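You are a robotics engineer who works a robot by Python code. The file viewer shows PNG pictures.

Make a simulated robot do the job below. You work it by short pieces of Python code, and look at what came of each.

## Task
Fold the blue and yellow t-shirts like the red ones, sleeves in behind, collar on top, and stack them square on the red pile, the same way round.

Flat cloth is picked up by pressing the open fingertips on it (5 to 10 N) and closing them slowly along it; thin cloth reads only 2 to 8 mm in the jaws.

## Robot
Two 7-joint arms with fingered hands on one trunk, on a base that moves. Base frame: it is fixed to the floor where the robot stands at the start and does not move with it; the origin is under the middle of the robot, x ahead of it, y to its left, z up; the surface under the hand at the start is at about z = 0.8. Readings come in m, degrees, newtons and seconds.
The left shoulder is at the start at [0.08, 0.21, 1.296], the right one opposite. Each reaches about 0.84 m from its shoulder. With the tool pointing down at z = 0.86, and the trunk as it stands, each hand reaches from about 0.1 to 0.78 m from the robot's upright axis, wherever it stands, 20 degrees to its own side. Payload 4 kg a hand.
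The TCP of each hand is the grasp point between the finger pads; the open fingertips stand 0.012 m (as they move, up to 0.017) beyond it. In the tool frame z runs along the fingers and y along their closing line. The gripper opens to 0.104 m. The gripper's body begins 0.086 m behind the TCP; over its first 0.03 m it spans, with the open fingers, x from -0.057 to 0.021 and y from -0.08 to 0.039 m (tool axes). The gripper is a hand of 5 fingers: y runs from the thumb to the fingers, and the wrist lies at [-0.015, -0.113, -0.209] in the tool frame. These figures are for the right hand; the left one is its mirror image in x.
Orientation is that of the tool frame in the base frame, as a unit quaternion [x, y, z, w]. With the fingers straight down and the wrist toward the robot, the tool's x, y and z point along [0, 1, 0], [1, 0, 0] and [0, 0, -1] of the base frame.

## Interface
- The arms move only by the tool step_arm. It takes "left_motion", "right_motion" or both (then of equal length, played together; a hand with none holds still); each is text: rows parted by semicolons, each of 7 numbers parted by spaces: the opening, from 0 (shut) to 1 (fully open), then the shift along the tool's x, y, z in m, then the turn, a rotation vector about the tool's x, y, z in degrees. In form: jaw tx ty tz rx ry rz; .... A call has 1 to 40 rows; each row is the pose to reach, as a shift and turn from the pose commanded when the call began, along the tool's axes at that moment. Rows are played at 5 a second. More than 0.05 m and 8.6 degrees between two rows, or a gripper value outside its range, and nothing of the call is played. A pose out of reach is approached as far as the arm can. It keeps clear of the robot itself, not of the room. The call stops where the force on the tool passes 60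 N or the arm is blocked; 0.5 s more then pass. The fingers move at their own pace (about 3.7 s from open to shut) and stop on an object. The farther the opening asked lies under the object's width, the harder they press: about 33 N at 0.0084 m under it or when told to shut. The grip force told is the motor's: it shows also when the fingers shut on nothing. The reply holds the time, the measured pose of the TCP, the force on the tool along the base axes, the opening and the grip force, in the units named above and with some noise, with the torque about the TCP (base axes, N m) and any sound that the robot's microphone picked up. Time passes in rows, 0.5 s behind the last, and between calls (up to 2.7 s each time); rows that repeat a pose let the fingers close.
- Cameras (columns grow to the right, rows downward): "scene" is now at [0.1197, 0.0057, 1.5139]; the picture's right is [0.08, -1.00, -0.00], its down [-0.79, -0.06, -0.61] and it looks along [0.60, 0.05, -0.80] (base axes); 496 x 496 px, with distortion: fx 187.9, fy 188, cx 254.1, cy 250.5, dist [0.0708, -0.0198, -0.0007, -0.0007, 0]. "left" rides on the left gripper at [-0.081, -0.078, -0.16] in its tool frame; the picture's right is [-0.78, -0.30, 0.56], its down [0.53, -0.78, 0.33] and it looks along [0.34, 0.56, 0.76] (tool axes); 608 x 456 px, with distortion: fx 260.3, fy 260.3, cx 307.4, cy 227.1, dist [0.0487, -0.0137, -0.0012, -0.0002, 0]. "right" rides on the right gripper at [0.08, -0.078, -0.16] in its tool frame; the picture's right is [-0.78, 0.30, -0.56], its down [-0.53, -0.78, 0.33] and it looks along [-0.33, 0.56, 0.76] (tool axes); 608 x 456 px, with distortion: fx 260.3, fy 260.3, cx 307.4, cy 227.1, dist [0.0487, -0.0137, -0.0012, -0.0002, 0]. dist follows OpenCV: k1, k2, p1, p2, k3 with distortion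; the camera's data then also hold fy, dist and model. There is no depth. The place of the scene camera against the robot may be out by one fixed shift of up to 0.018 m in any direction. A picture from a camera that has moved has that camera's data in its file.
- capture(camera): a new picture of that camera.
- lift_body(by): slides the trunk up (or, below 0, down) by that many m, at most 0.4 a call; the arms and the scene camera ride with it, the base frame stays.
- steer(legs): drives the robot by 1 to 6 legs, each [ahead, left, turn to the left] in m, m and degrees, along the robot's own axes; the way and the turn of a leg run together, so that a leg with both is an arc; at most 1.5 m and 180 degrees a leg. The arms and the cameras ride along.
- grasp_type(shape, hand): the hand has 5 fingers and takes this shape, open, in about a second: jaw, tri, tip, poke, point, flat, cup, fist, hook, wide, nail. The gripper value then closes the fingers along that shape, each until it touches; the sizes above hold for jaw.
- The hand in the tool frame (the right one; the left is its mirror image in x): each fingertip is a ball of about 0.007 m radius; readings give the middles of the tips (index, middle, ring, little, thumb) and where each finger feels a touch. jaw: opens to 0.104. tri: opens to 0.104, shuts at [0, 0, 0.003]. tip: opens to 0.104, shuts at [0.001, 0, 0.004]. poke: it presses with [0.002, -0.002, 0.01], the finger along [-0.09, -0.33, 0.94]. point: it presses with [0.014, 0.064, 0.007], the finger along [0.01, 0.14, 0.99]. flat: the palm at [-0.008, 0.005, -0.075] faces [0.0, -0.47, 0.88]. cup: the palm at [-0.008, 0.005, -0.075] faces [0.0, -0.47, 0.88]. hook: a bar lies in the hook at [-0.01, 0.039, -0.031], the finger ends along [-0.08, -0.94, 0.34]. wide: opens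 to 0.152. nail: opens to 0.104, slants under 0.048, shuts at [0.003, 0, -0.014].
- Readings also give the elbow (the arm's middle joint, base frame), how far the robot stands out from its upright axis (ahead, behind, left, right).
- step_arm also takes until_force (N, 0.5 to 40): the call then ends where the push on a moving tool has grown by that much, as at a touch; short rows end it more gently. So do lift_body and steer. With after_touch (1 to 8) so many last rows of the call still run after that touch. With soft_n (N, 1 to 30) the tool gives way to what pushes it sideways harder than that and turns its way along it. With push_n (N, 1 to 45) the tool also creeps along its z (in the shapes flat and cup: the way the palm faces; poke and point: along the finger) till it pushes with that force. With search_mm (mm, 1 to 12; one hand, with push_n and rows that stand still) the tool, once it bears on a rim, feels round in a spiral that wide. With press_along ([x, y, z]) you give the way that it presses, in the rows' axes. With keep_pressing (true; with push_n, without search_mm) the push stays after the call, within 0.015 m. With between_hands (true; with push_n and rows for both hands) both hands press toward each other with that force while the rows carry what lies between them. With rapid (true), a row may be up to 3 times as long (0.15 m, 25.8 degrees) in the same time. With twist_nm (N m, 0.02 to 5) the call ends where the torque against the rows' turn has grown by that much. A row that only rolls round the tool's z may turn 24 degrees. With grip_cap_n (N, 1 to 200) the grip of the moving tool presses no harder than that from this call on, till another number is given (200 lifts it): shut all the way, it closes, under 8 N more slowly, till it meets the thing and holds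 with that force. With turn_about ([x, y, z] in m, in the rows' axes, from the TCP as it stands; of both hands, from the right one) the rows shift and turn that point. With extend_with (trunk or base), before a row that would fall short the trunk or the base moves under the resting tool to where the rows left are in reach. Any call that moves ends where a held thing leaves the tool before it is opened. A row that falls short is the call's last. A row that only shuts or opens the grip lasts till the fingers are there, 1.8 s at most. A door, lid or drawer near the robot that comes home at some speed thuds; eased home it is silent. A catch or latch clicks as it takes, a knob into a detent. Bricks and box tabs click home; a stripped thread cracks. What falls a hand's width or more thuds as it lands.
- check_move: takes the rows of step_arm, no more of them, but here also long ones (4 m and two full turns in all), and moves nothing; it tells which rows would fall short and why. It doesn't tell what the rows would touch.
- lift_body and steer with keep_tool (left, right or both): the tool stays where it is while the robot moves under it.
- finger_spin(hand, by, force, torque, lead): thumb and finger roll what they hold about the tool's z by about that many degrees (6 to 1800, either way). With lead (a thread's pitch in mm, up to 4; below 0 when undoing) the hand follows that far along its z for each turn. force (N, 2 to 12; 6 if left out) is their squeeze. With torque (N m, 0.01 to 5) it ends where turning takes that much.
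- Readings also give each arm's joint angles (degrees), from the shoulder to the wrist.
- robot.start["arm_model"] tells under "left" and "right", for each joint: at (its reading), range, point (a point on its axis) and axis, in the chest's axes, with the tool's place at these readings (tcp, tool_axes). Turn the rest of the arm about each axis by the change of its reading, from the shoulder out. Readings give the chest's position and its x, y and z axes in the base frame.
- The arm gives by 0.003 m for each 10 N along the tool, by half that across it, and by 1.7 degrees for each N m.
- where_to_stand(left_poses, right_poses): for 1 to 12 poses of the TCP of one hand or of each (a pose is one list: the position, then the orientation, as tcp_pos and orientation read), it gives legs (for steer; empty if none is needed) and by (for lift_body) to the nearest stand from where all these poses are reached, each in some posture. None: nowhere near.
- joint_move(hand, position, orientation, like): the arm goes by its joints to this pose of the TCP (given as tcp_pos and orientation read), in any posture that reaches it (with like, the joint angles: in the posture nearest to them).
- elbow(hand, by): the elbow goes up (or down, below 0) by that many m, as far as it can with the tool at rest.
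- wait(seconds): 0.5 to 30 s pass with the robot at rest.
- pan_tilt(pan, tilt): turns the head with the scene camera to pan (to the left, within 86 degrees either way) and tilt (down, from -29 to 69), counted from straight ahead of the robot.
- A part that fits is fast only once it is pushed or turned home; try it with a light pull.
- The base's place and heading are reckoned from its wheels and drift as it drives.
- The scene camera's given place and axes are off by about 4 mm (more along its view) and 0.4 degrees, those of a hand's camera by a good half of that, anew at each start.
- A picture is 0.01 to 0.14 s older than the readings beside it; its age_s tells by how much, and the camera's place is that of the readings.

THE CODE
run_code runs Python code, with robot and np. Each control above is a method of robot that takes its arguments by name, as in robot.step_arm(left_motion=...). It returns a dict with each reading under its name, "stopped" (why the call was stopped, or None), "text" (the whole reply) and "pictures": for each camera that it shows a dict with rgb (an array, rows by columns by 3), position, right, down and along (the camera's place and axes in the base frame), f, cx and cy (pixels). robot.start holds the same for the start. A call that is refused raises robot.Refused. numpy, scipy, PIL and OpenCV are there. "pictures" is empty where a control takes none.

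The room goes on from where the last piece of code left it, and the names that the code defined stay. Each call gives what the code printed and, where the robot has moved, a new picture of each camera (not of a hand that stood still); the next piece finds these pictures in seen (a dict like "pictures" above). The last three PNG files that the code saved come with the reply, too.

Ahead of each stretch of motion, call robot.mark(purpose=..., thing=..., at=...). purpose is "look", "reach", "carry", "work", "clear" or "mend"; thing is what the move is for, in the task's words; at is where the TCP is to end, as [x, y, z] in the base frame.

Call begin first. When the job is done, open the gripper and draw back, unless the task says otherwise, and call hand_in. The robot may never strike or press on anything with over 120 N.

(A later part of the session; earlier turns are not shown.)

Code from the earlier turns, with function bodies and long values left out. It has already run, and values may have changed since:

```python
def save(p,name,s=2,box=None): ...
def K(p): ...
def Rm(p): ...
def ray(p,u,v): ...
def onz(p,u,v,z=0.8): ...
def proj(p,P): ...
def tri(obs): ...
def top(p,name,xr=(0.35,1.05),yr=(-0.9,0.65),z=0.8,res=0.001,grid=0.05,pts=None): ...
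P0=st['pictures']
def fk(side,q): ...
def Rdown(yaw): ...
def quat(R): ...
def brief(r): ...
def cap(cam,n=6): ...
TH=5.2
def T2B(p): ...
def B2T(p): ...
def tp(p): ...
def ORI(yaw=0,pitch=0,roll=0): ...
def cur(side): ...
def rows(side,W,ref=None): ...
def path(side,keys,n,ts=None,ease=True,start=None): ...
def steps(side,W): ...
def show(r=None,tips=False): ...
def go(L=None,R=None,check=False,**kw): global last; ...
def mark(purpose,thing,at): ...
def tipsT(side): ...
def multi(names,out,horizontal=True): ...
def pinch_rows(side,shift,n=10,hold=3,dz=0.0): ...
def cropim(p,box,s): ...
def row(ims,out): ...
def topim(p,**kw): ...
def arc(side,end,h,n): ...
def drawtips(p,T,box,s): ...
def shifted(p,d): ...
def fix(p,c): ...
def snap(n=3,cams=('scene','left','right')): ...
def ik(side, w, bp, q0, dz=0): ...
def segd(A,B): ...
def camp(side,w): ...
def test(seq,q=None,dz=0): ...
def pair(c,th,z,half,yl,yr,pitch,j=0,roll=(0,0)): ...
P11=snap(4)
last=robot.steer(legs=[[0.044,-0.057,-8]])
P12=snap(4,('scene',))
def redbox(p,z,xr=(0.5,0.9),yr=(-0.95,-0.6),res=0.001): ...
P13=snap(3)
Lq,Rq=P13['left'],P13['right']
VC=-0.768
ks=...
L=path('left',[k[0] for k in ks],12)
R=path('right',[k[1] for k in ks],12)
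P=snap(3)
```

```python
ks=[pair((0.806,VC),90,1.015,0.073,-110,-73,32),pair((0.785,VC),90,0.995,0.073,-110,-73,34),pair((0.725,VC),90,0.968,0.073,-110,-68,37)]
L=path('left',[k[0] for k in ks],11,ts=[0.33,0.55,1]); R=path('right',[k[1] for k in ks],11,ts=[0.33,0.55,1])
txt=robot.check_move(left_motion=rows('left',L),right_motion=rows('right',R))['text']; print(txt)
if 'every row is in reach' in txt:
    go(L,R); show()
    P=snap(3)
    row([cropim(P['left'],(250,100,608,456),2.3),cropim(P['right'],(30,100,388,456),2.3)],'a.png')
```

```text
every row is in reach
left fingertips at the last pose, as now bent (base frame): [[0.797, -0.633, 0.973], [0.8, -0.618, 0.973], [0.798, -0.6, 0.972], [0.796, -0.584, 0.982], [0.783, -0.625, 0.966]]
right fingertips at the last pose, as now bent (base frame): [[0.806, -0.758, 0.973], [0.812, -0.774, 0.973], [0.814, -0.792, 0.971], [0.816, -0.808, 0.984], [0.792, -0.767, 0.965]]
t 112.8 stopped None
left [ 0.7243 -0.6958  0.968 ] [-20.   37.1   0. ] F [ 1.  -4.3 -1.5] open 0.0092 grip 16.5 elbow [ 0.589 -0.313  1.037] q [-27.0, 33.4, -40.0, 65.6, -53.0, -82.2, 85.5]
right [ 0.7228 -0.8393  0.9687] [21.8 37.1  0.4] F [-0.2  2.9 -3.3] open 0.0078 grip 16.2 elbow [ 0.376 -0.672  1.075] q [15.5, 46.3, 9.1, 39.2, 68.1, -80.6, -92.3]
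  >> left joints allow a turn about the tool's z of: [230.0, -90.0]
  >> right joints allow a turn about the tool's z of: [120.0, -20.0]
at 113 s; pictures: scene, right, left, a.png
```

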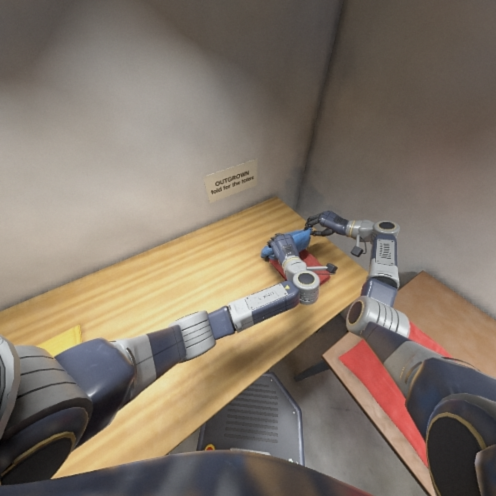

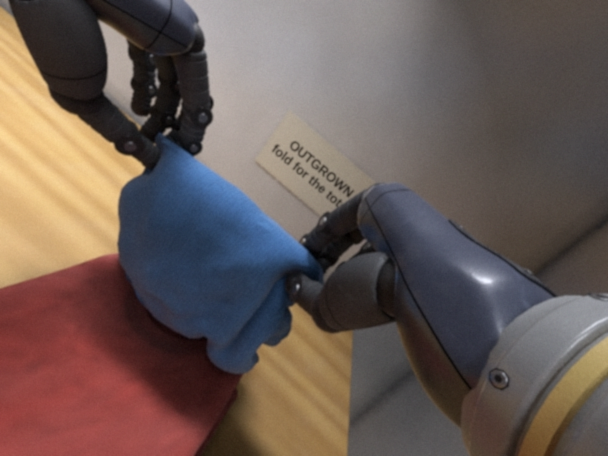

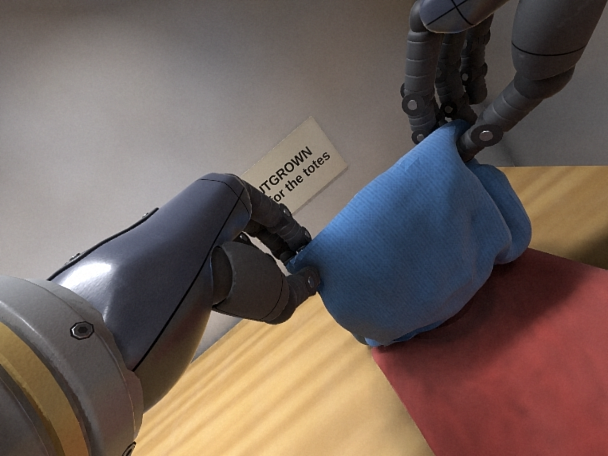

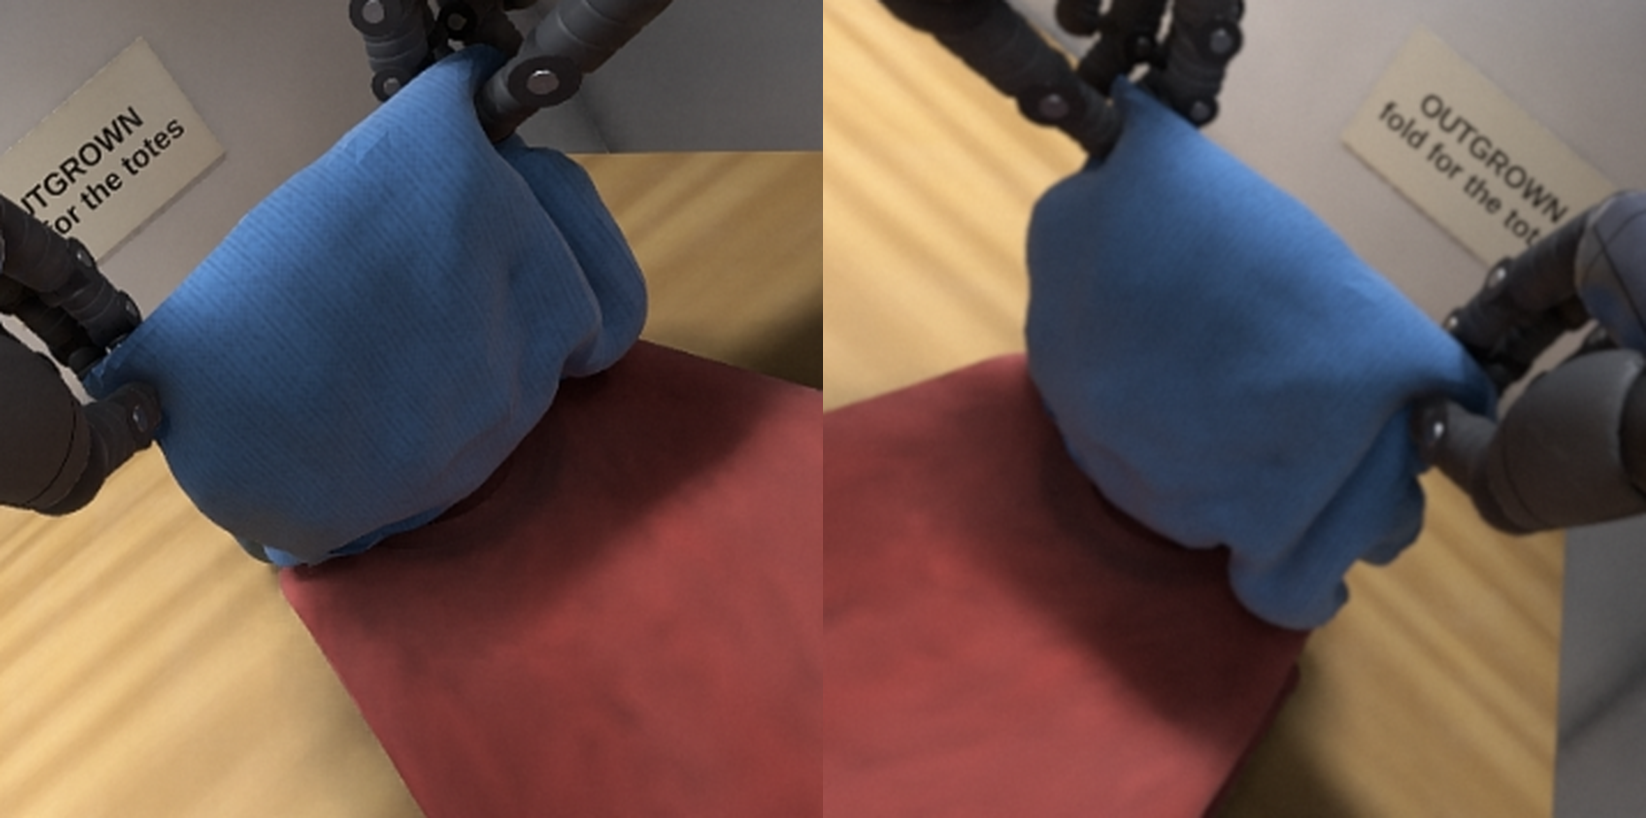

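```python
ks=[pair((0.655,VC),90,0.912,0.074,-110,-66,41),pair((0.598,VC),90,0.862,0.075,-110,-64,45)]
L=path('left',[k[0] for k in ks],11); R=path('right',[k[1] for k in ks],11)
txt=robot.check_move(left_motion=rows('left',L),right_motion=rows('right',R))['text']; print(txt)
if 'every row is in reach' in txt:
    go(L,R); show()
    P=snap(4)
    row([cropim(P['scene'],(245,220,365,320),7),topim(P['scene'],xr=(0.5,0.9),yr=(-0.95,-0.6),z=0.85,res=0.0006)],'a.png')
```

```text
every row is in reach
left fingertips at the last pose, as now bent (base frame): [[0.671, -0.642, 0.868], [0.674, -0.627, 0.867], [0.671, -0.609, 0.866], [0.668, -0.593, 0.876], [0.658, -0.634, 0.859]]
right fingertips at the last pose, as now bent (base frame): [[0.682, -0.772, 0.869], [0.689, -0.788, 0.868], [0.691, -0.806, 0.865], [0.693, -0.823, 0.877], [0.669, -0.783, 0.858]]
t 115.8 stopped None
left [ 0.5987 -0.6939  0.8628] [-20.1  45.1   0. ] F [ 1.2 -5.9 -4.2] open 0.0092 grip 15.9 elbow [ 0.515 -0.354  1.051] q [-55.5, 38.2, -41.4, 29.7, -53.3, -91.3, 117.5]
right [ 0.5989 -0.843   0.8607] [26.  45.3 -0. ] F [-1.7  4.2 -2.9] open 0.0078 grip 15.5 elbow [ 0.326 -0.703  1.078] q [32.4, 47.3, 10.8, 9.4, 69.2, -93.0, -124.5]
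  >> left joints allow a turn about the tool's z of: [210.0, -20.0]
  >> right joints allow a turn about the tool's z of: [140.0, 0.0]
at 116 s; pictures: scene, right, left, a.png
```

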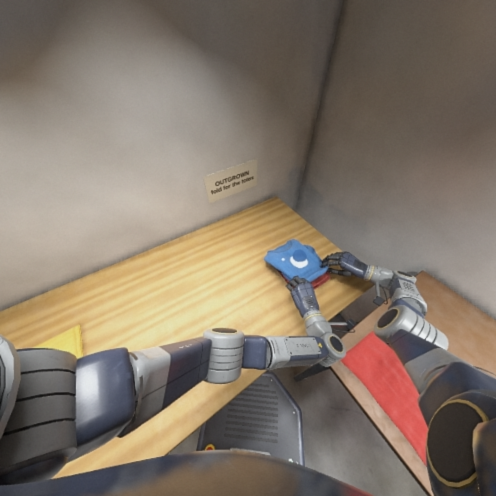

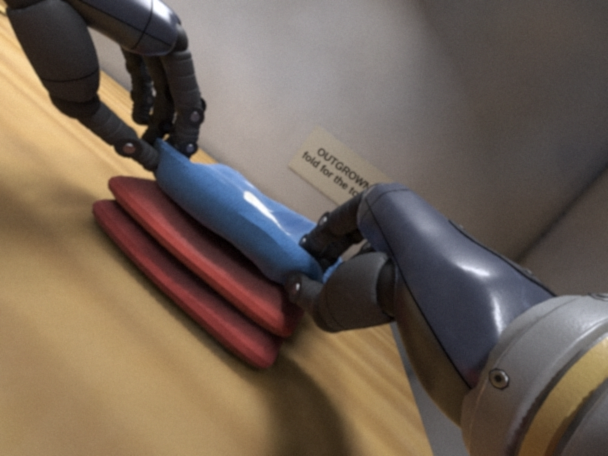

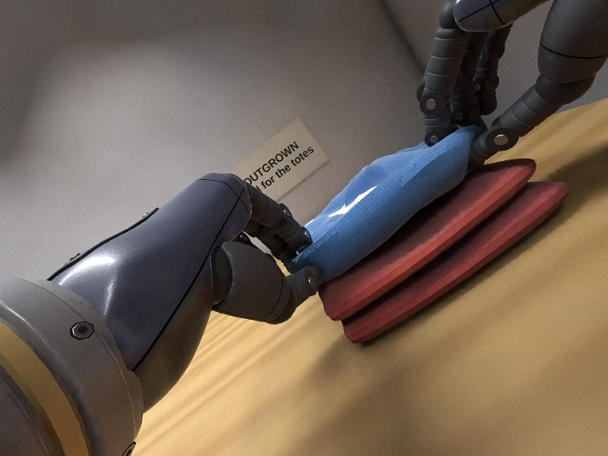

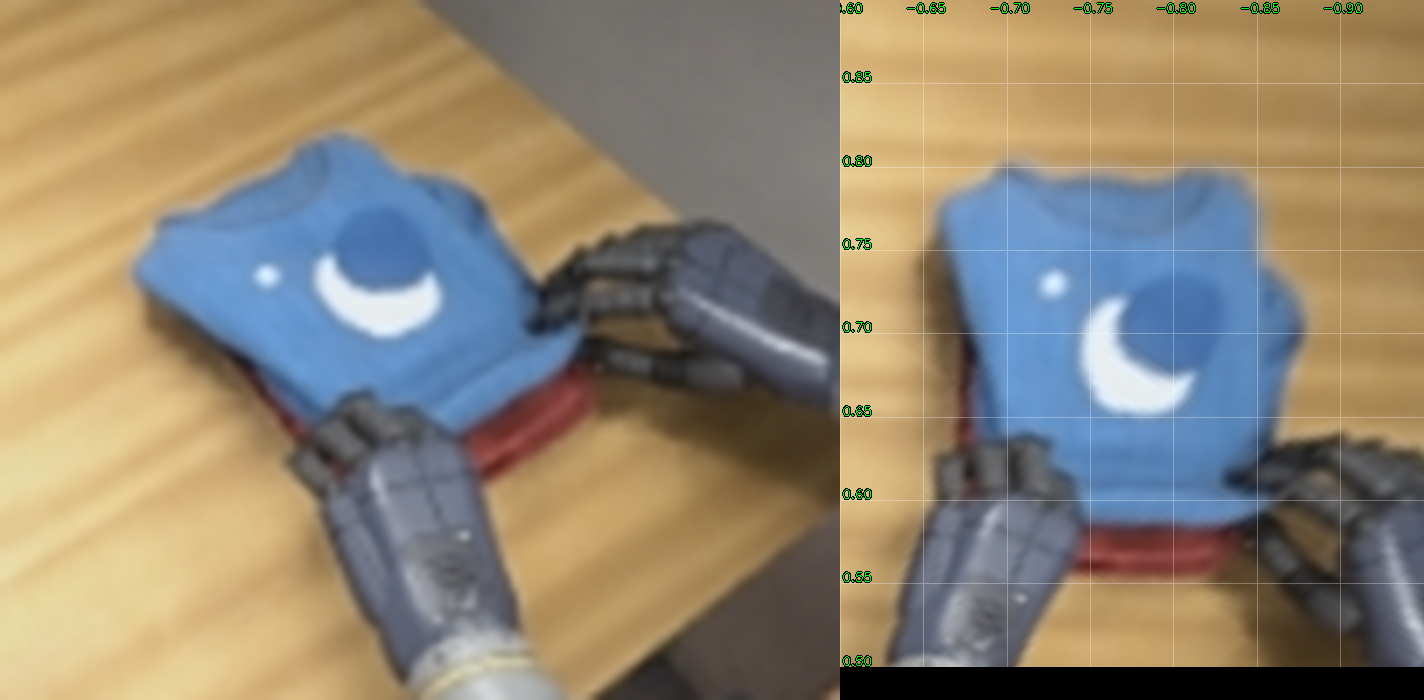

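```python
def pr(u,z,j,half=0.076,p=45,yl=-110,yr=-67,vc=None): return pair((u,VC if vc is None else vc),90,z,half,yl,yr,p,j)
ks=[pr(0.594,0.86,0),pr(0.589,0.858,0),pr(0.586,0.857,0),pr(0.586,0.857,0.13),pr(0.585,0.857,0.2),pr(0.584,0.858,0.27),pr(0.582,0.858,0.32),
    pr(0.574,0.86,0.34),pr(0.562,0.864,0.35),pr(0.548,0.872,0.35,p=43),pr(0.536,0.885,0.35,p=40),pr(0.53,0.905,0.35,p=36),pr(0.53,0.925,0.35,p=32)]
L=np.array([k[0] for k in ks]); R=np.array([k[1] for k in ks])
txt=robot.check_move(left_motion=rows('left',L),right_motion=rows('right',R))['text']; print(txt)
```

```text
left hand would fall short: row 11, 12 (row 11: the arm would meet the other arm; short by 0.007 m and 1.0 degrees; another posture of the arm reaches the last pose; with extend_with the robot looks for a place from which the rows are in reach)
left fingertips at the last pose, as now bent (base frame): [[0.603, -0.647, 0.927], [0.606, -0.631, 0.928], [0.603, -0.614, 0.927], [0.603, -0.599, 0.938], [0.589, -0.638, 0.922]]
right fingertips at the last pose, as now bent (base frame): [[0.615, -0.779, 0.93], [0.62, -0.796, 0.929], [0.622, -0.814, 0.929], [0.626, -0.829, 0.941], [0.6, -0.79, 0.923]]
at 116 s; pictures: scene
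```

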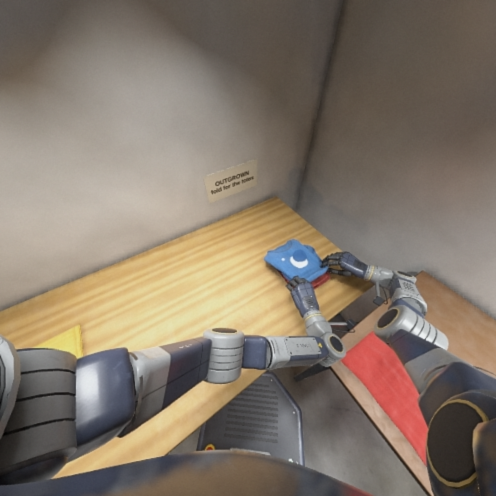

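```python
L[7:,1]+=np.array([0.003,0.008,0.018,0.032,0.05,0.07]); L[7:,3]-=np.array([1,3,6,10,14,18])
txt=robot.check_move(left_motion=rows('left',L),right_motion=rows('right',R))['text']; print(txt)
if 'every row is in reach' in txt:
    mark('carry','blue t-shirt',R[2]); go(L[:3],R[:3])
    mark('clear','blue t-shirt',R[-1]); go(L[3:],R[3:]); show()
    P14=snap(4)
    row([cropim(P14['scene'],(245,220,365,320),7),topim(P14['scene'],xr=(0.5,0.9),yr=(-0.95,-0.6),z=0.85,res=0.0006)],'a.png')
    row([cropim(P14['left'],(270,150,608,456),2.4),cropim(P14['right'],(60,120,398,426),2.4)],'b.png')
```

```text
every row is in reach
left fingertips at the last pose, as now bent (base frame): [[0.593, -0.581, 0.927], [0.601, -0.567, 0.928], [0.604, -0.55, 0.927], [0.608, -0.534, 0.938], [0.582, -0.568, 0.922]]
right fingertips at the last pose, as now bent (base frame): [[0.615, -0.779, 0.93], [0.62, -0.796, 0.929], [0.622, -0.814, 0.929], [0.626, -0.829, 0.941], [0.6, -0.79, 0.923]]
t 120.5 stopped None
left [ 0.5326 -0.6186  0.9244] [-37.9  31.7  -0. ] F [ 1.3 -2.7 -3.5] open 0.0352 grip 0.1 elbow [ 0.541 -0.228  1.   ] q [-37.6, 12.9, -46.5, 85.5, -59.2, -86.4, 84.0]
right [ 0.5306 -0.8427  0.9264] [22.8 31.8  0.1] F [-0.3  2.8 -2.5] open 0.0385 grip 0.1 elbow [ 0.297 -0.639  1.028] q [34.2, 30.7, 9.3, 59.2, 63.4, -102.2, -95.2]
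  >> left joints allow a turn about the tool's z of: [260.0, -40.0]
  >> right joints allow a turn about the tool's z of: [180.0, -90.0]
at 120 s; pictures: scene, right, left, a.png, b.png
```

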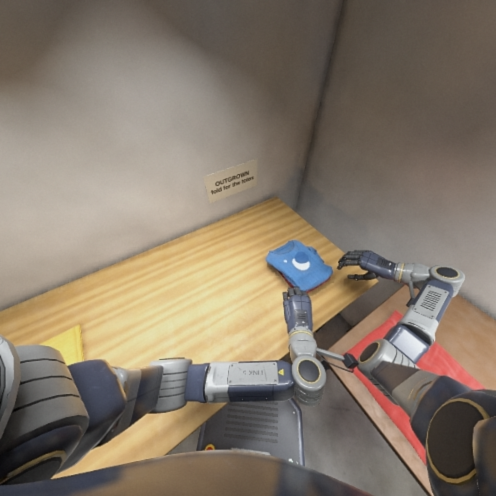

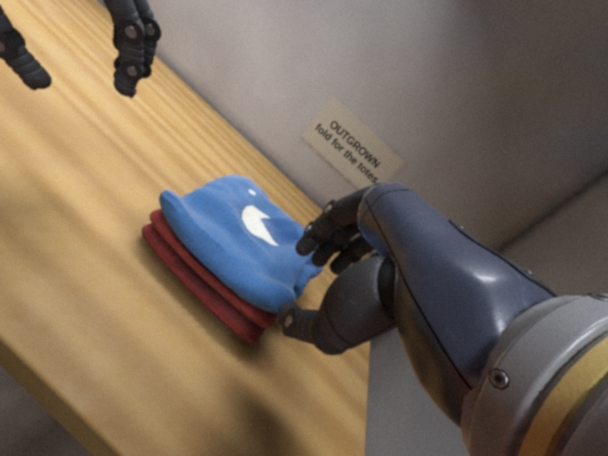

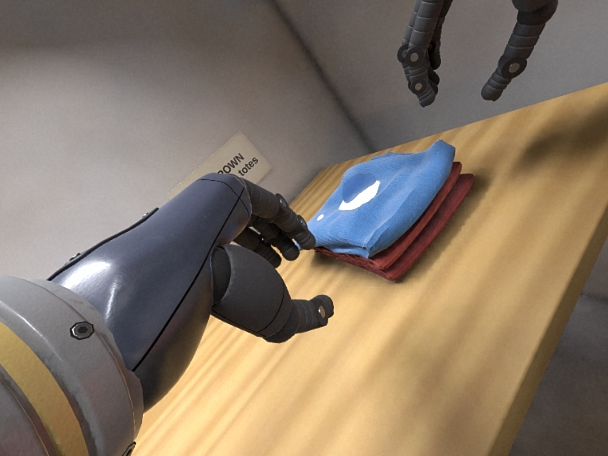

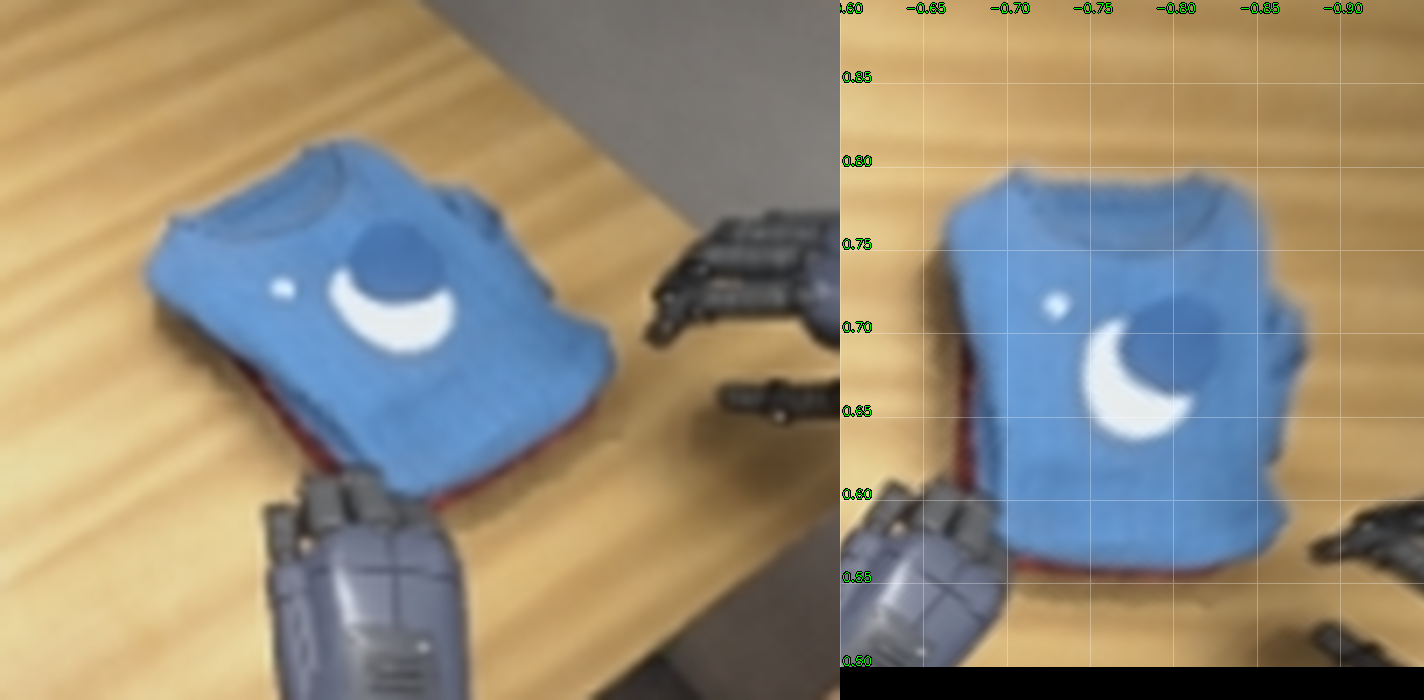

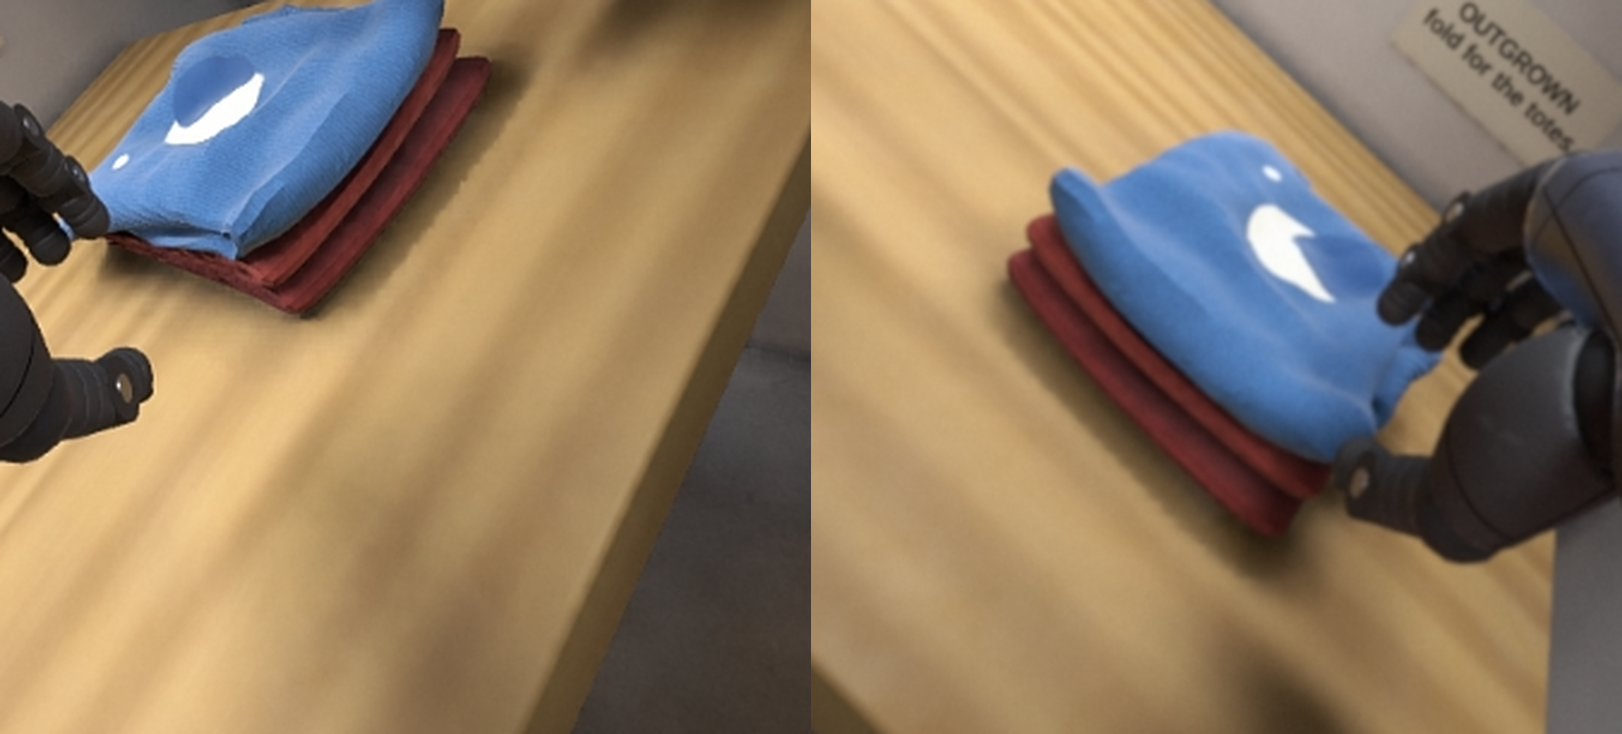

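```python
Sq,Lq,Rq=P14['scene'],P14['left'],P14['right']
print('dot',tri([(Sq,245+283/7-.5,220+289/7-.5),(Lq,270+121/2.4-.5,150+162/2.4-.5),(Rq,60+(1272-811)/2.4-.5,120+173/2.4-.5)]))
print('moon tip R',tri([(Sq,245+450/7-.5,220+292/7-.5),(Lq,270+262/2.4-.5,150+74/2.4-.5),(Rq,60+(1333-811)/2.4-.5,120+301/2.4-.5)]))
print('red near-left bottom',onz(Lq,270+303/2.4,150+316/2.4,0.803),onz(Rq,60+(1010-811)/2.4,120+270/2.4,0.808))
print('red near-right bottom',onz(Lq,270+490/2.4,150+62/2.4,0.812),onz(Rq,60+(1272-811)/2.4,120+535/2.4,0.803))
print('bulge',tri([(Sq,245+498/7-.5,220+218/7-.5),(Rq,322,270)]))
row([cropim(Lq,(300,125,480,290),5),cropim(Rq,(230,220,350,350),6.3)],'a.png')
```

```text
dot (array([ 0.70692652, -0.71902539,  0.87305004]), [array([ 0.3, -0.4]), array([0.6, 1.4]), array([ 0.1, -0.8])])
moon tip R (array([ 0.65363652, -0.80246681,  0.86555452]), [array([ 0.2, -0.2]), array([0.2, 0.7]), array([ 0. , -0.5])])
red near-left bottom [ 0.58234244 -0.69088036  0.803     ] [ 0.57683861 -0.69310111  0.808     ]
red near-right bottom [ 0.56995821 -0.85792924  0.812     ] [ 0.57464752 -0.85753507  0.803     ]
bulge (array([ 0.67798728, -0.86606392,  0.86825448]), [array([ 0.4, -0.6]), array([-2.5, -0. ])])
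at 120 s; pictures: a.png
```

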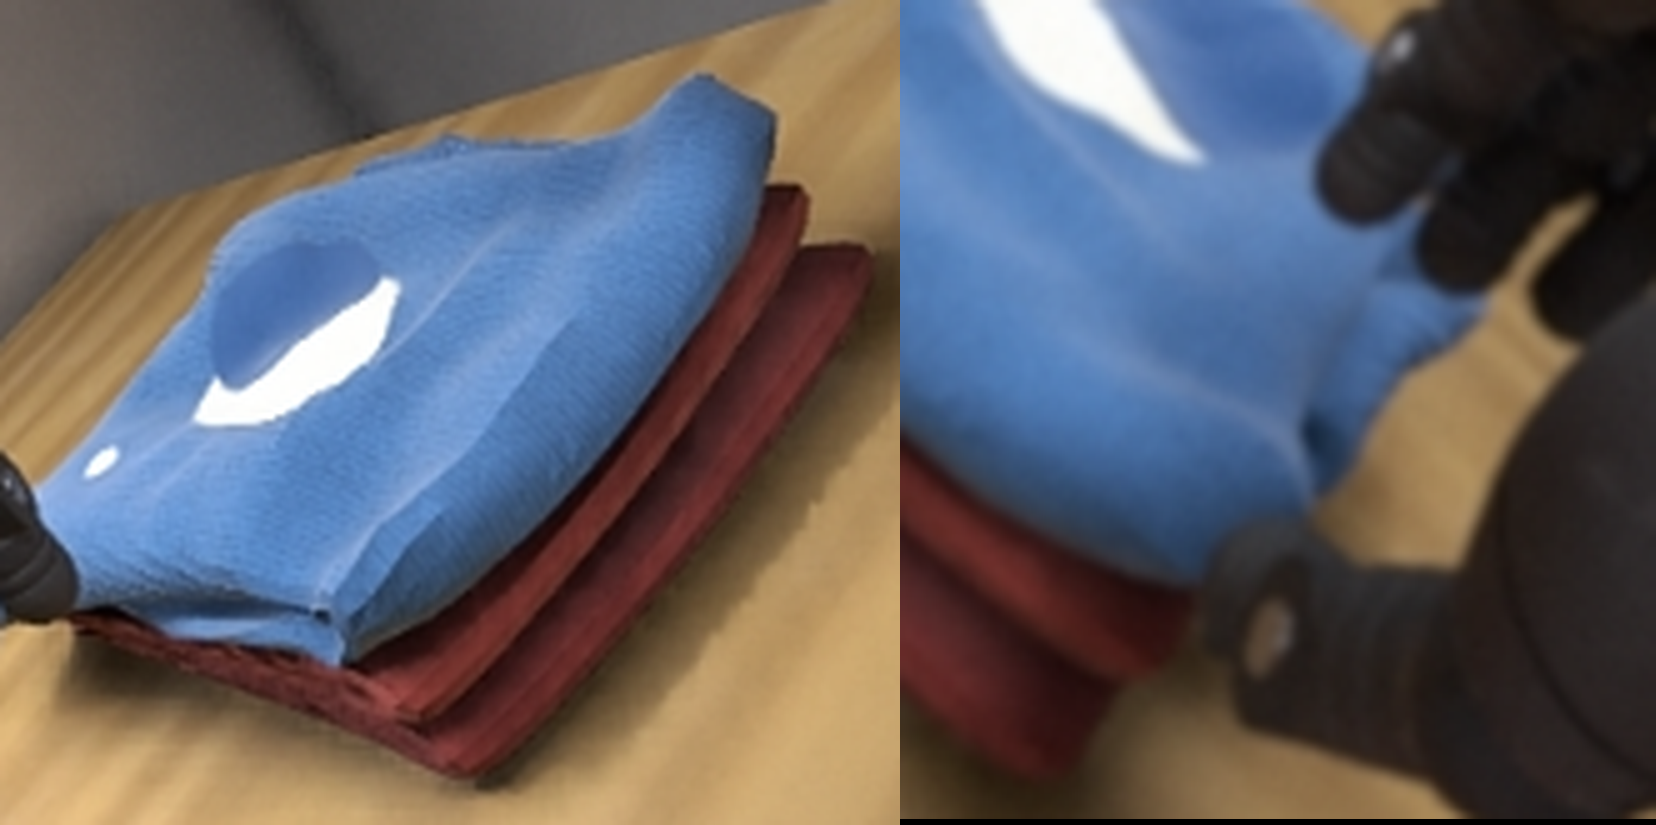

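```python
p0=fix(P0['scene'],'scene'); print('left leg foot',onz(p0,183,333,0))
q={'left':np.array([-10,25,-5,85,-5,-75,10.]),'right':np.array([10,20,10,85,30,-90,-80.])}
B3=(0.17,0.23,0)
test([('pinch',B3,[0.688,0.44,0.812,5,0,0],[0.688,0.045,0.812,68,-3,0]),
('lift',B3,[0.69,0.44,1.0,0,12,0],[0.69,0.05,1.01,62,20,0]),
('top',B3,[0.68,0.44,1.16,-5,28,0],[0.68,0.05,1.17,58,35,0]),
('rev',B3,[0.87,0.44,0.95,-5,15,0],[0.87,0.05,0.96,58,35,0]),
('end',B3,[0.70,0.44,0.83,-5,40,0],[0.69,0.05,0.83,58,35,-20])],q=q)
```

```text
left leg foot [0.50495218 0.51719554 0.        ]
pinch      left  err 0.000 reach 0.423 [ -1.   8.   2.  83.  -3. -54.   5.] elbow [0.27 0.44 1.  ]
pinch      right err 0.000 reach 0.498 [ 19.  27. -14.  61.  40. -79. -79.] elbow [ 0.36 -0.02  1.02]
           arms 0.420 cams 0.343
lift       left  err 0.000 reach 0.306 [  1.  12.   2. 111.   2. -75.  -3.] elbow [0.3  0.44 1.  ]
lift       right err 0.000 reach 0.412 [ 49.  35. -42.  86.  74. -82. -58.] elbow [ 0.35 -0.11  1.04]
           arms 0.420 cams 0.385
top        left  err 0.000 reach 0.234 [ 23.  27. -18. 127.  15. -86.   1.] elbow [0.36 0.49 1.02]
top        right err 0.000 reach 0.365 [ 59.  48. -47.  98.  95. -74. -42.] elbow [ 0.35 -0.17  1.09]
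           arms 0.420 cams 0.412
rev        left  err 0.000 reach 0.489 [ 14.  38. -20.  64.  14. -48.  -2.] elbow [0.42 0.49 1.05]
rev        right err 0.000 reach 0.589 [  20.   60.  -23.   16.   97.  -69. -100.] elbow [ 0.48 -0.07  1.13]
           arms 0.420 cams 0.412
end        left  err 0.000 reach 0.444 [-47. -11.  43.  77. -17.   8.  24.] elbow [0.19 0.48 1.  ]
end        right err 0.000 reach 0.475 [  35.    6.  -14.   68.   82.  -60. -117.] elbow [0.26 0.01 1.  ]
           arms 0.420 cams 0.370
at 120 s; pictures: none, as the robot has not moved
```

```python
def basepose():
    x,y,h=last['robot x, y, heading']; p=B2T([x,y,0]); return np.array([p[0],p[1],h-TH])
def R2d(a): a=np.radians(a); return np.array([[np.cos(a),-np.sin(a)],[np.sin(a),np.cos(a)]])
def leg_to(b):
    c=basepose(); th=b[2]-c[2]; D=R2d(-c[2])@(np.array(b[:2])-c[:2]); a=np.radians(th)/2
    d=R2d(-th/2)@D/(np.sinc(a/np.pi)); return [float(d[0]),float(d[1]),float(th)]
def carried(w,b_from,b_to):
    w=np.array(w,float); o=w.copy(); o[:2]=np.array(b_to[:2])+R2d(b_to[2]-b_from[2])@(w[:2]-np.array(b_from[:2])); o[3]=w[3]+b_to[2]-b_from[2]; return o
B3=(0.20,0.21,0); bp=basepose(); print(bp,leg_to(B3))
tl=carried([0.675,0.42,0.97,3,0,0,0.38],B3,bp); tr=carried([0.675,0.02,0.97,62,0,0,0.42],B3,bp); print(tl.round(3),tr.round(3))
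L=path('left',[[0.64,-0.53,0.96,-38,15,0,0.37],tl],13); R=path('right',[[0.545,-0.81,0.955,23,16,0,0.38],tr],13)
txt=robot.check_move(left_motion=rows('left',L),right_motion=rows('right',R))['text']; print(txt,steps('left',L))
if 'every row is in reach' in txt:
    mark('reach','yellow t-shirt',[0.675,0.02,0.97]); go(L,R); show()
    P15=snap(3)
    row([topim(P15['scene'],xr=(0.5,0.9),yr=(-0.95,-0.6),z=0.865,res=0.0006),cropim(P15['right'],(100,50,400,350),2.2)],'a.png')
```

```text
[  0.32247763  -0.29624621 -38.1       ] [-0.28625024538985827, 0.4467306960771414, 38.1]
[  0.826  -0.424   0.97  -35.1     0.      0.      0.38 ] [ 0.579 -0.739  0.97  23.9    0.     0.     0.42 ]
every row is in reach
left fingertips at the last pose, as now bent (base frame): [[0.88, -0.367, 0.965], [0.889, -0.352, 0.965], [0.898, -0.339, 0.969], [0.907, -0.327, 0.981], [0.838, -0.336, 0.966]]
right fingertips at the last pose, as now bent (base frame): [[0.663, -0.666, 0.965], [0.671, -0.681, 0.965], [0.68, -0.695, 0.969], [0.688, -0.708, 0.982], [0.62, -0.697, 0.966]] (np.float64(0.03512894353238968), np.float64(3.351026514629162))
t 124.2 stopped None
left [ 0.8261 -0.4261  0.9689] [-35.5   0.3  -0.3] F [ 0.7 -0.6 -1.1] open 0.0374 grip 0.1 elbow [ 0.549 -0.2    0.998] q [6.9, 11.5, -5.3, 111.6, 0.3, -85.7, 1.7]
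right [ 0.5788 -0.7397  0.9694] [24.2  0.1 -0.2] F [-1.4 -0.3 -0.7] open 0.044 grip 0.1 elbow [ 0.314 -0.605  1.017] q [17.9, 25.9, -5.7, 93.0, 39.4, -103.5, -60.3]
  >> left joints allow a turn about the tool's z of: [210.0, -200.0]
  >> right joints allow a turn about the tool's z of: [260.0, -150.0]
at 124 s; pictures: scene, right, left, a.png
```

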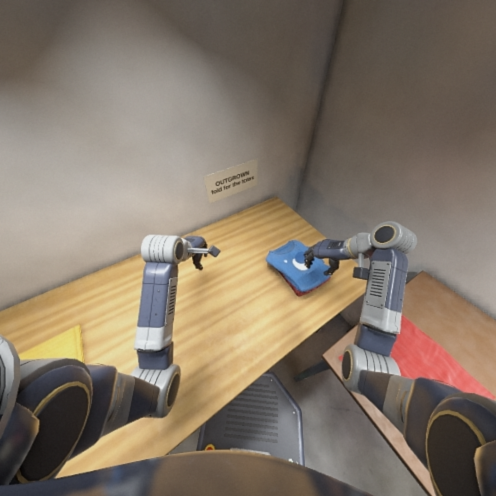

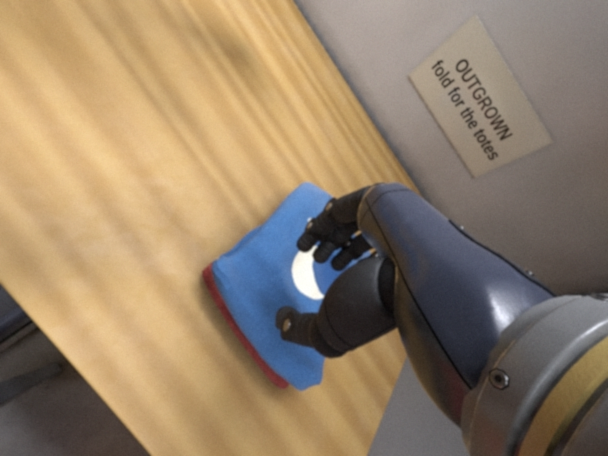

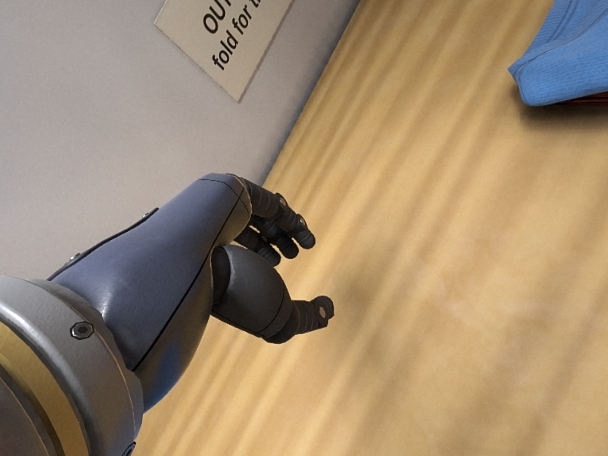

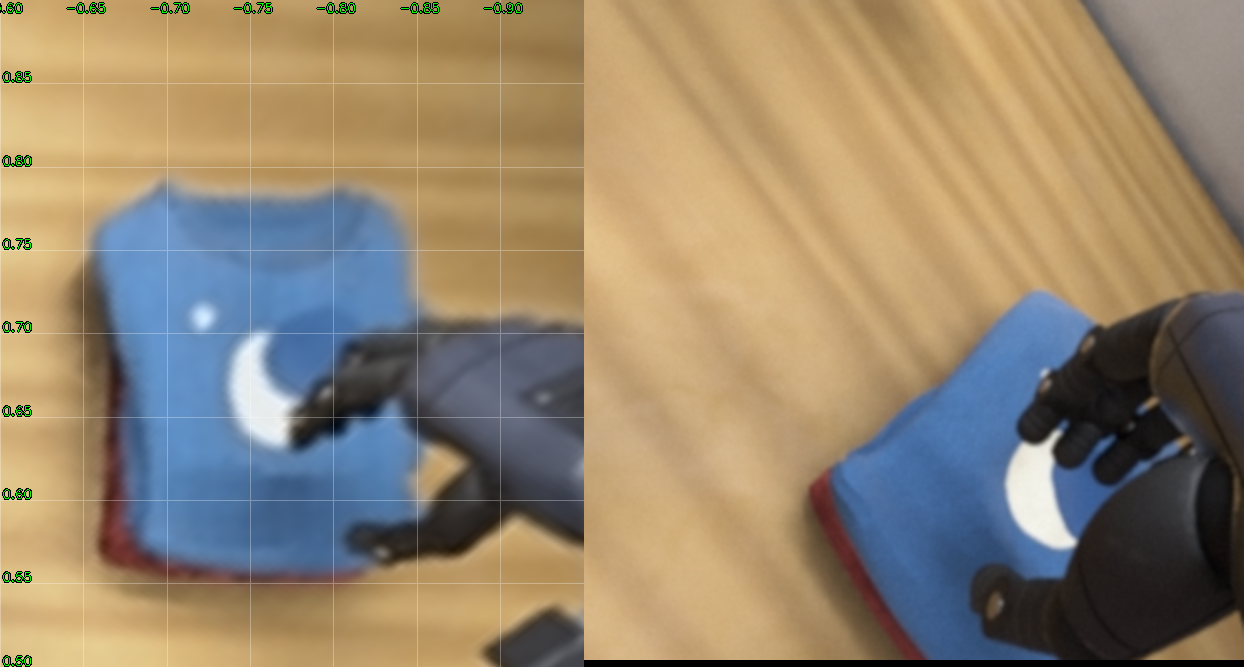

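```python
mark('reach','yellow t-shirt',[0.675,0.02,0.97])
last=robot.steer(legs=[leg_to(B3)]); show(); print(basepose())
P16=snap(4)
kw=dict(xr=(0.45,1.08),yr=(-0.05,0.55),z=0.803,res=0.001)
row([topim(P16['scene'],**kw),topim(P16['left'],pts=tipsT('left'),**kw),topim(P16['right'],pts=tipsT('right'),**kw)],'a.png')
```

```text
t 127.7 stopped None
left [0.6712 0.441  0.9688] [ 3.6  0.1 -0.2] F [ 1.7  0.1 -1.3] open 0.0374 grip 0.1 elbow [0.314 0.442 0.998] q [6.9, 11.6, -5.3, 111.5, 0.2, -85.8, 1.7]
right [0.6759 0.0419 0.9696] [63.1  0.1 -0.3] F [-0.6  1.2  0. ] open 0.044 grip 0.0 elbow [ 0.386 -0.02   1.017] q [17.9, 25.9, -5.7, 93.0, 39.4, -103.5, -60.3]
[0.19325207 0.22240038 0.8       ]
at 128 s; pictures: scene, right, left, a.png
```

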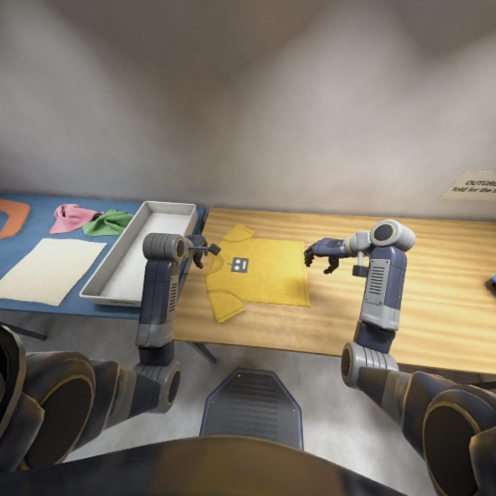

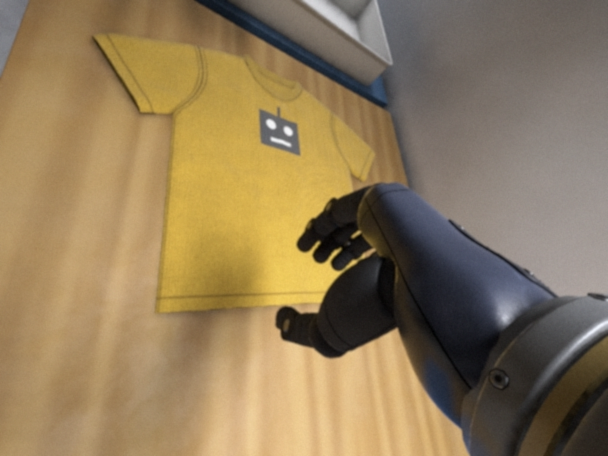

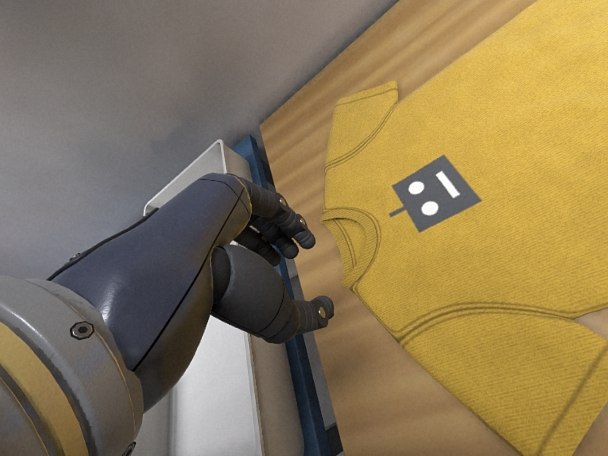

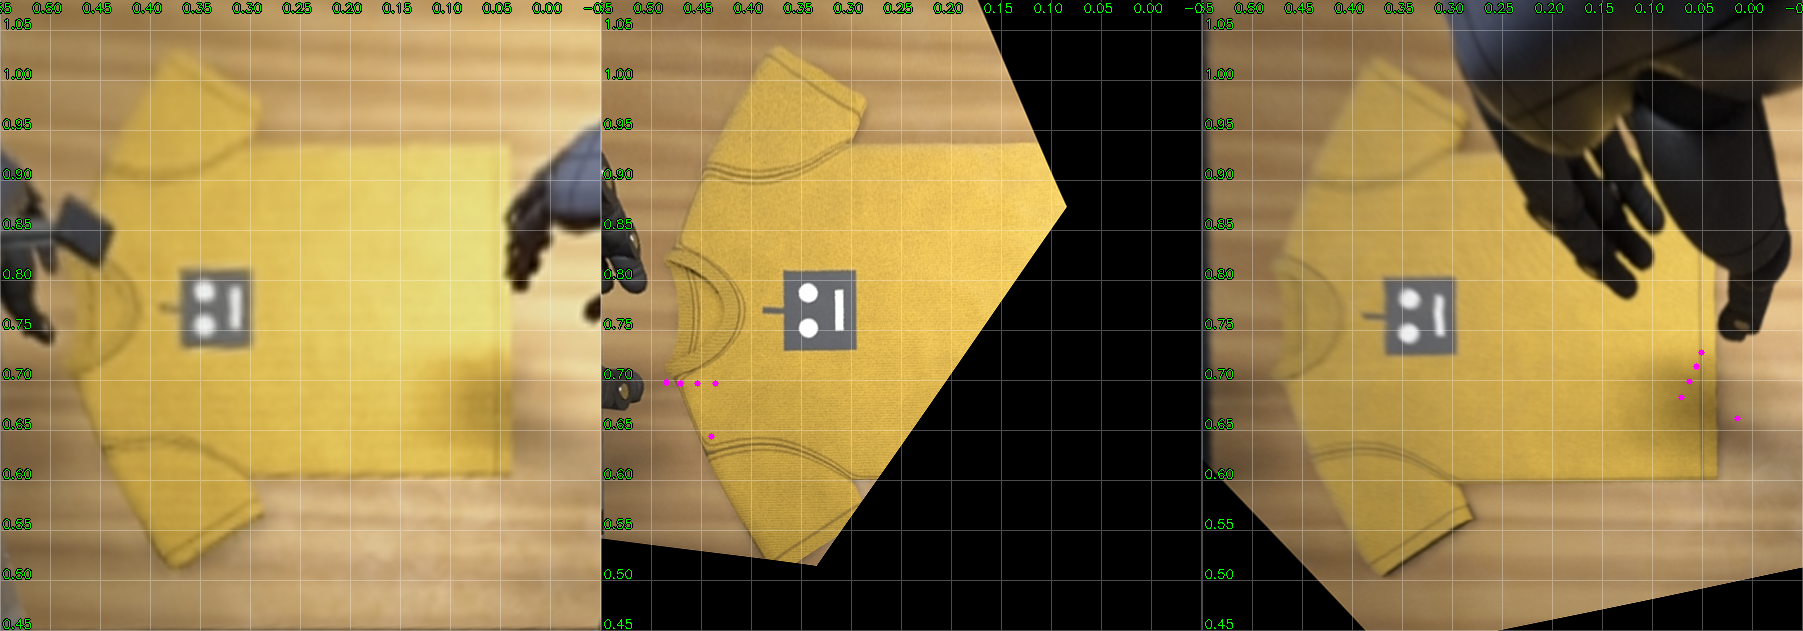

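```python
L=path('left',[[0.68,0.451,0.86,13,0,0,0.37],[0.681,0.452,0.814,15,0,0,0.37]],11)
R=path('right',[[0.675,0.05,0.86,67,3,0,0.41],[0.675,0.051,0.8145,68,3,0,0.41]],11)
mark('reach','yellow t-shirt',L[-1]); go(L,R); show()
P=snap(3,('left','right'))
row([topim(P['left'],xr=(0.6,0.76),yr=(0.37,0.53),z=0.803,res=0.00025,pts=tipsT('left')),topim(P['right'],xr=(0.58,0.74),yr=(-0.02,0.14),z=0.803,res=0.00025,pts=tipsT('right'))],'a.png')
```

```text
t 130.5 stopped None
left [0.681  0.4515 0.814 ] [15.  -0.1 -0.1] F [ 0.8 -0.7  1.1] open 0.0377 grip 0.1 elbow [0.267 0.437 0.995] q [5.1, 2.5, -5.6, 89.2, -10.4, -56.1, 18.0]
right [0.6744 0.0503 0.8142] [68.   3.   0.2] F [-2.   0.2  0.1] open 0.0437 grip 0.1 elbow [ 0.347 -0.008  1.004] q [18.2, 17.7, -5.8, 71.2, 41.5, -82.7, -83.0]
  >> left joints allow a turn about the tool's z of: [190.0, -160.0]
  >> right joints allow a turn about the tool's z of: [240.0, -120.0]
at 131 s; pictures: scene, right, left, a.png
```

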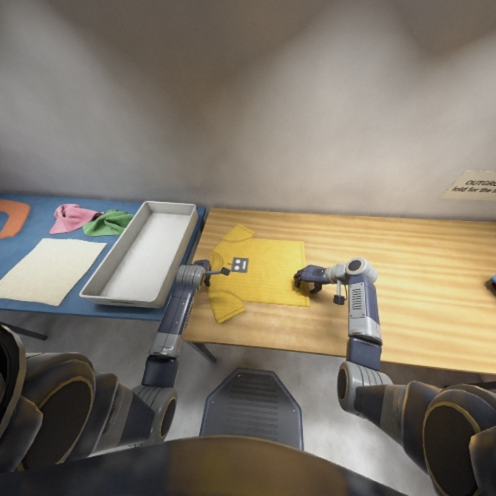

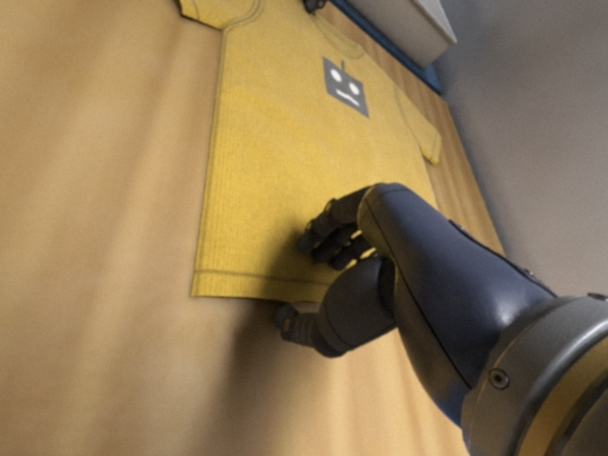

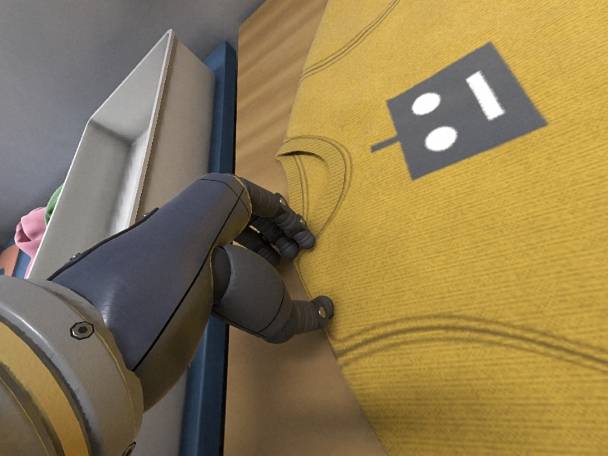

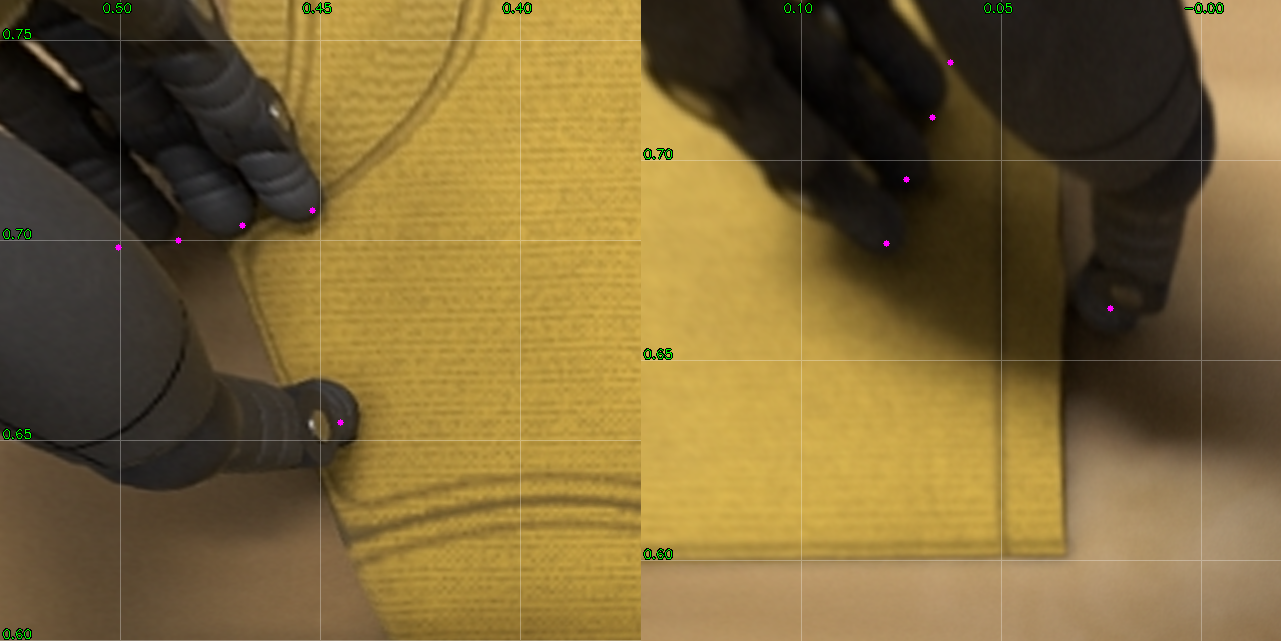

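```python
mark('work','yellow t-shirt',[0.68,0.066,0.812])
L=[cur('left')]*4+pinch_rows('left',(0,0),n=10,hold=2); R=[cur('right')]*4+pinch_rows('right',(0.006,0.015),n=10,hold=2)
go(L,R,push_n=6,grip_cap_n=13); show(tips=True)
P=snap(3,('left','right'))
row([cropim(P['left'],(230,170,410,350),4.3),cropim(P['right'],(190,170,370,350),4.3)],'a.png')
```

```text
t 134.2 stopped None
left [0.6828 0.4513 0.8126] [15.   0.4 -0.2] F [1.6 0.6 6.6] open 0.0081 grip 12.5 elbow [0.268 0.437 0.995] q [5.1, 2.7, -5.6, 88.5, -10.6, -55.1, 18.3]
   tips [[-0.005, 0.0095, 0.004], [0.0112, 0.0101, 0.0032], [0.0266, 0.0069, 0.0004], [0.0415, 0.0087, -0.0116], [-0.001, -0.0031, 0.0002]]
right [0.6812 0.0657 0.811 ] [68.   3.2  0. ] F [-1.3 -1.1  5.3] open 0.0115 grip 13.3 elbow [ 0.351 -0.008  1.005] q [16.1, 18.4, -6.6, 69.6, 41.8, -80.2, -81.6]
   tips [[0.0058, 0.0098, 0.0028], [-0.0109, 0.0095, 0.0025], [-0.028, 0.007, 0.0003], [-0.0431, 0.009, -0.0111], [0.0009, -0.0055, 0.0002]]
  >> left_mean force: [1.5, 0.16, 6.54]
  >> right_mean force: [-1.48, -1.2, 5.68]
  >> left joints allow a turn about the tool's z of: [190.0, -160.0]
  >> right joints allow a turn about the tool's z of: [230.0, -110.0]
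at 134 s; pictures: scene, right, left, a.png
```

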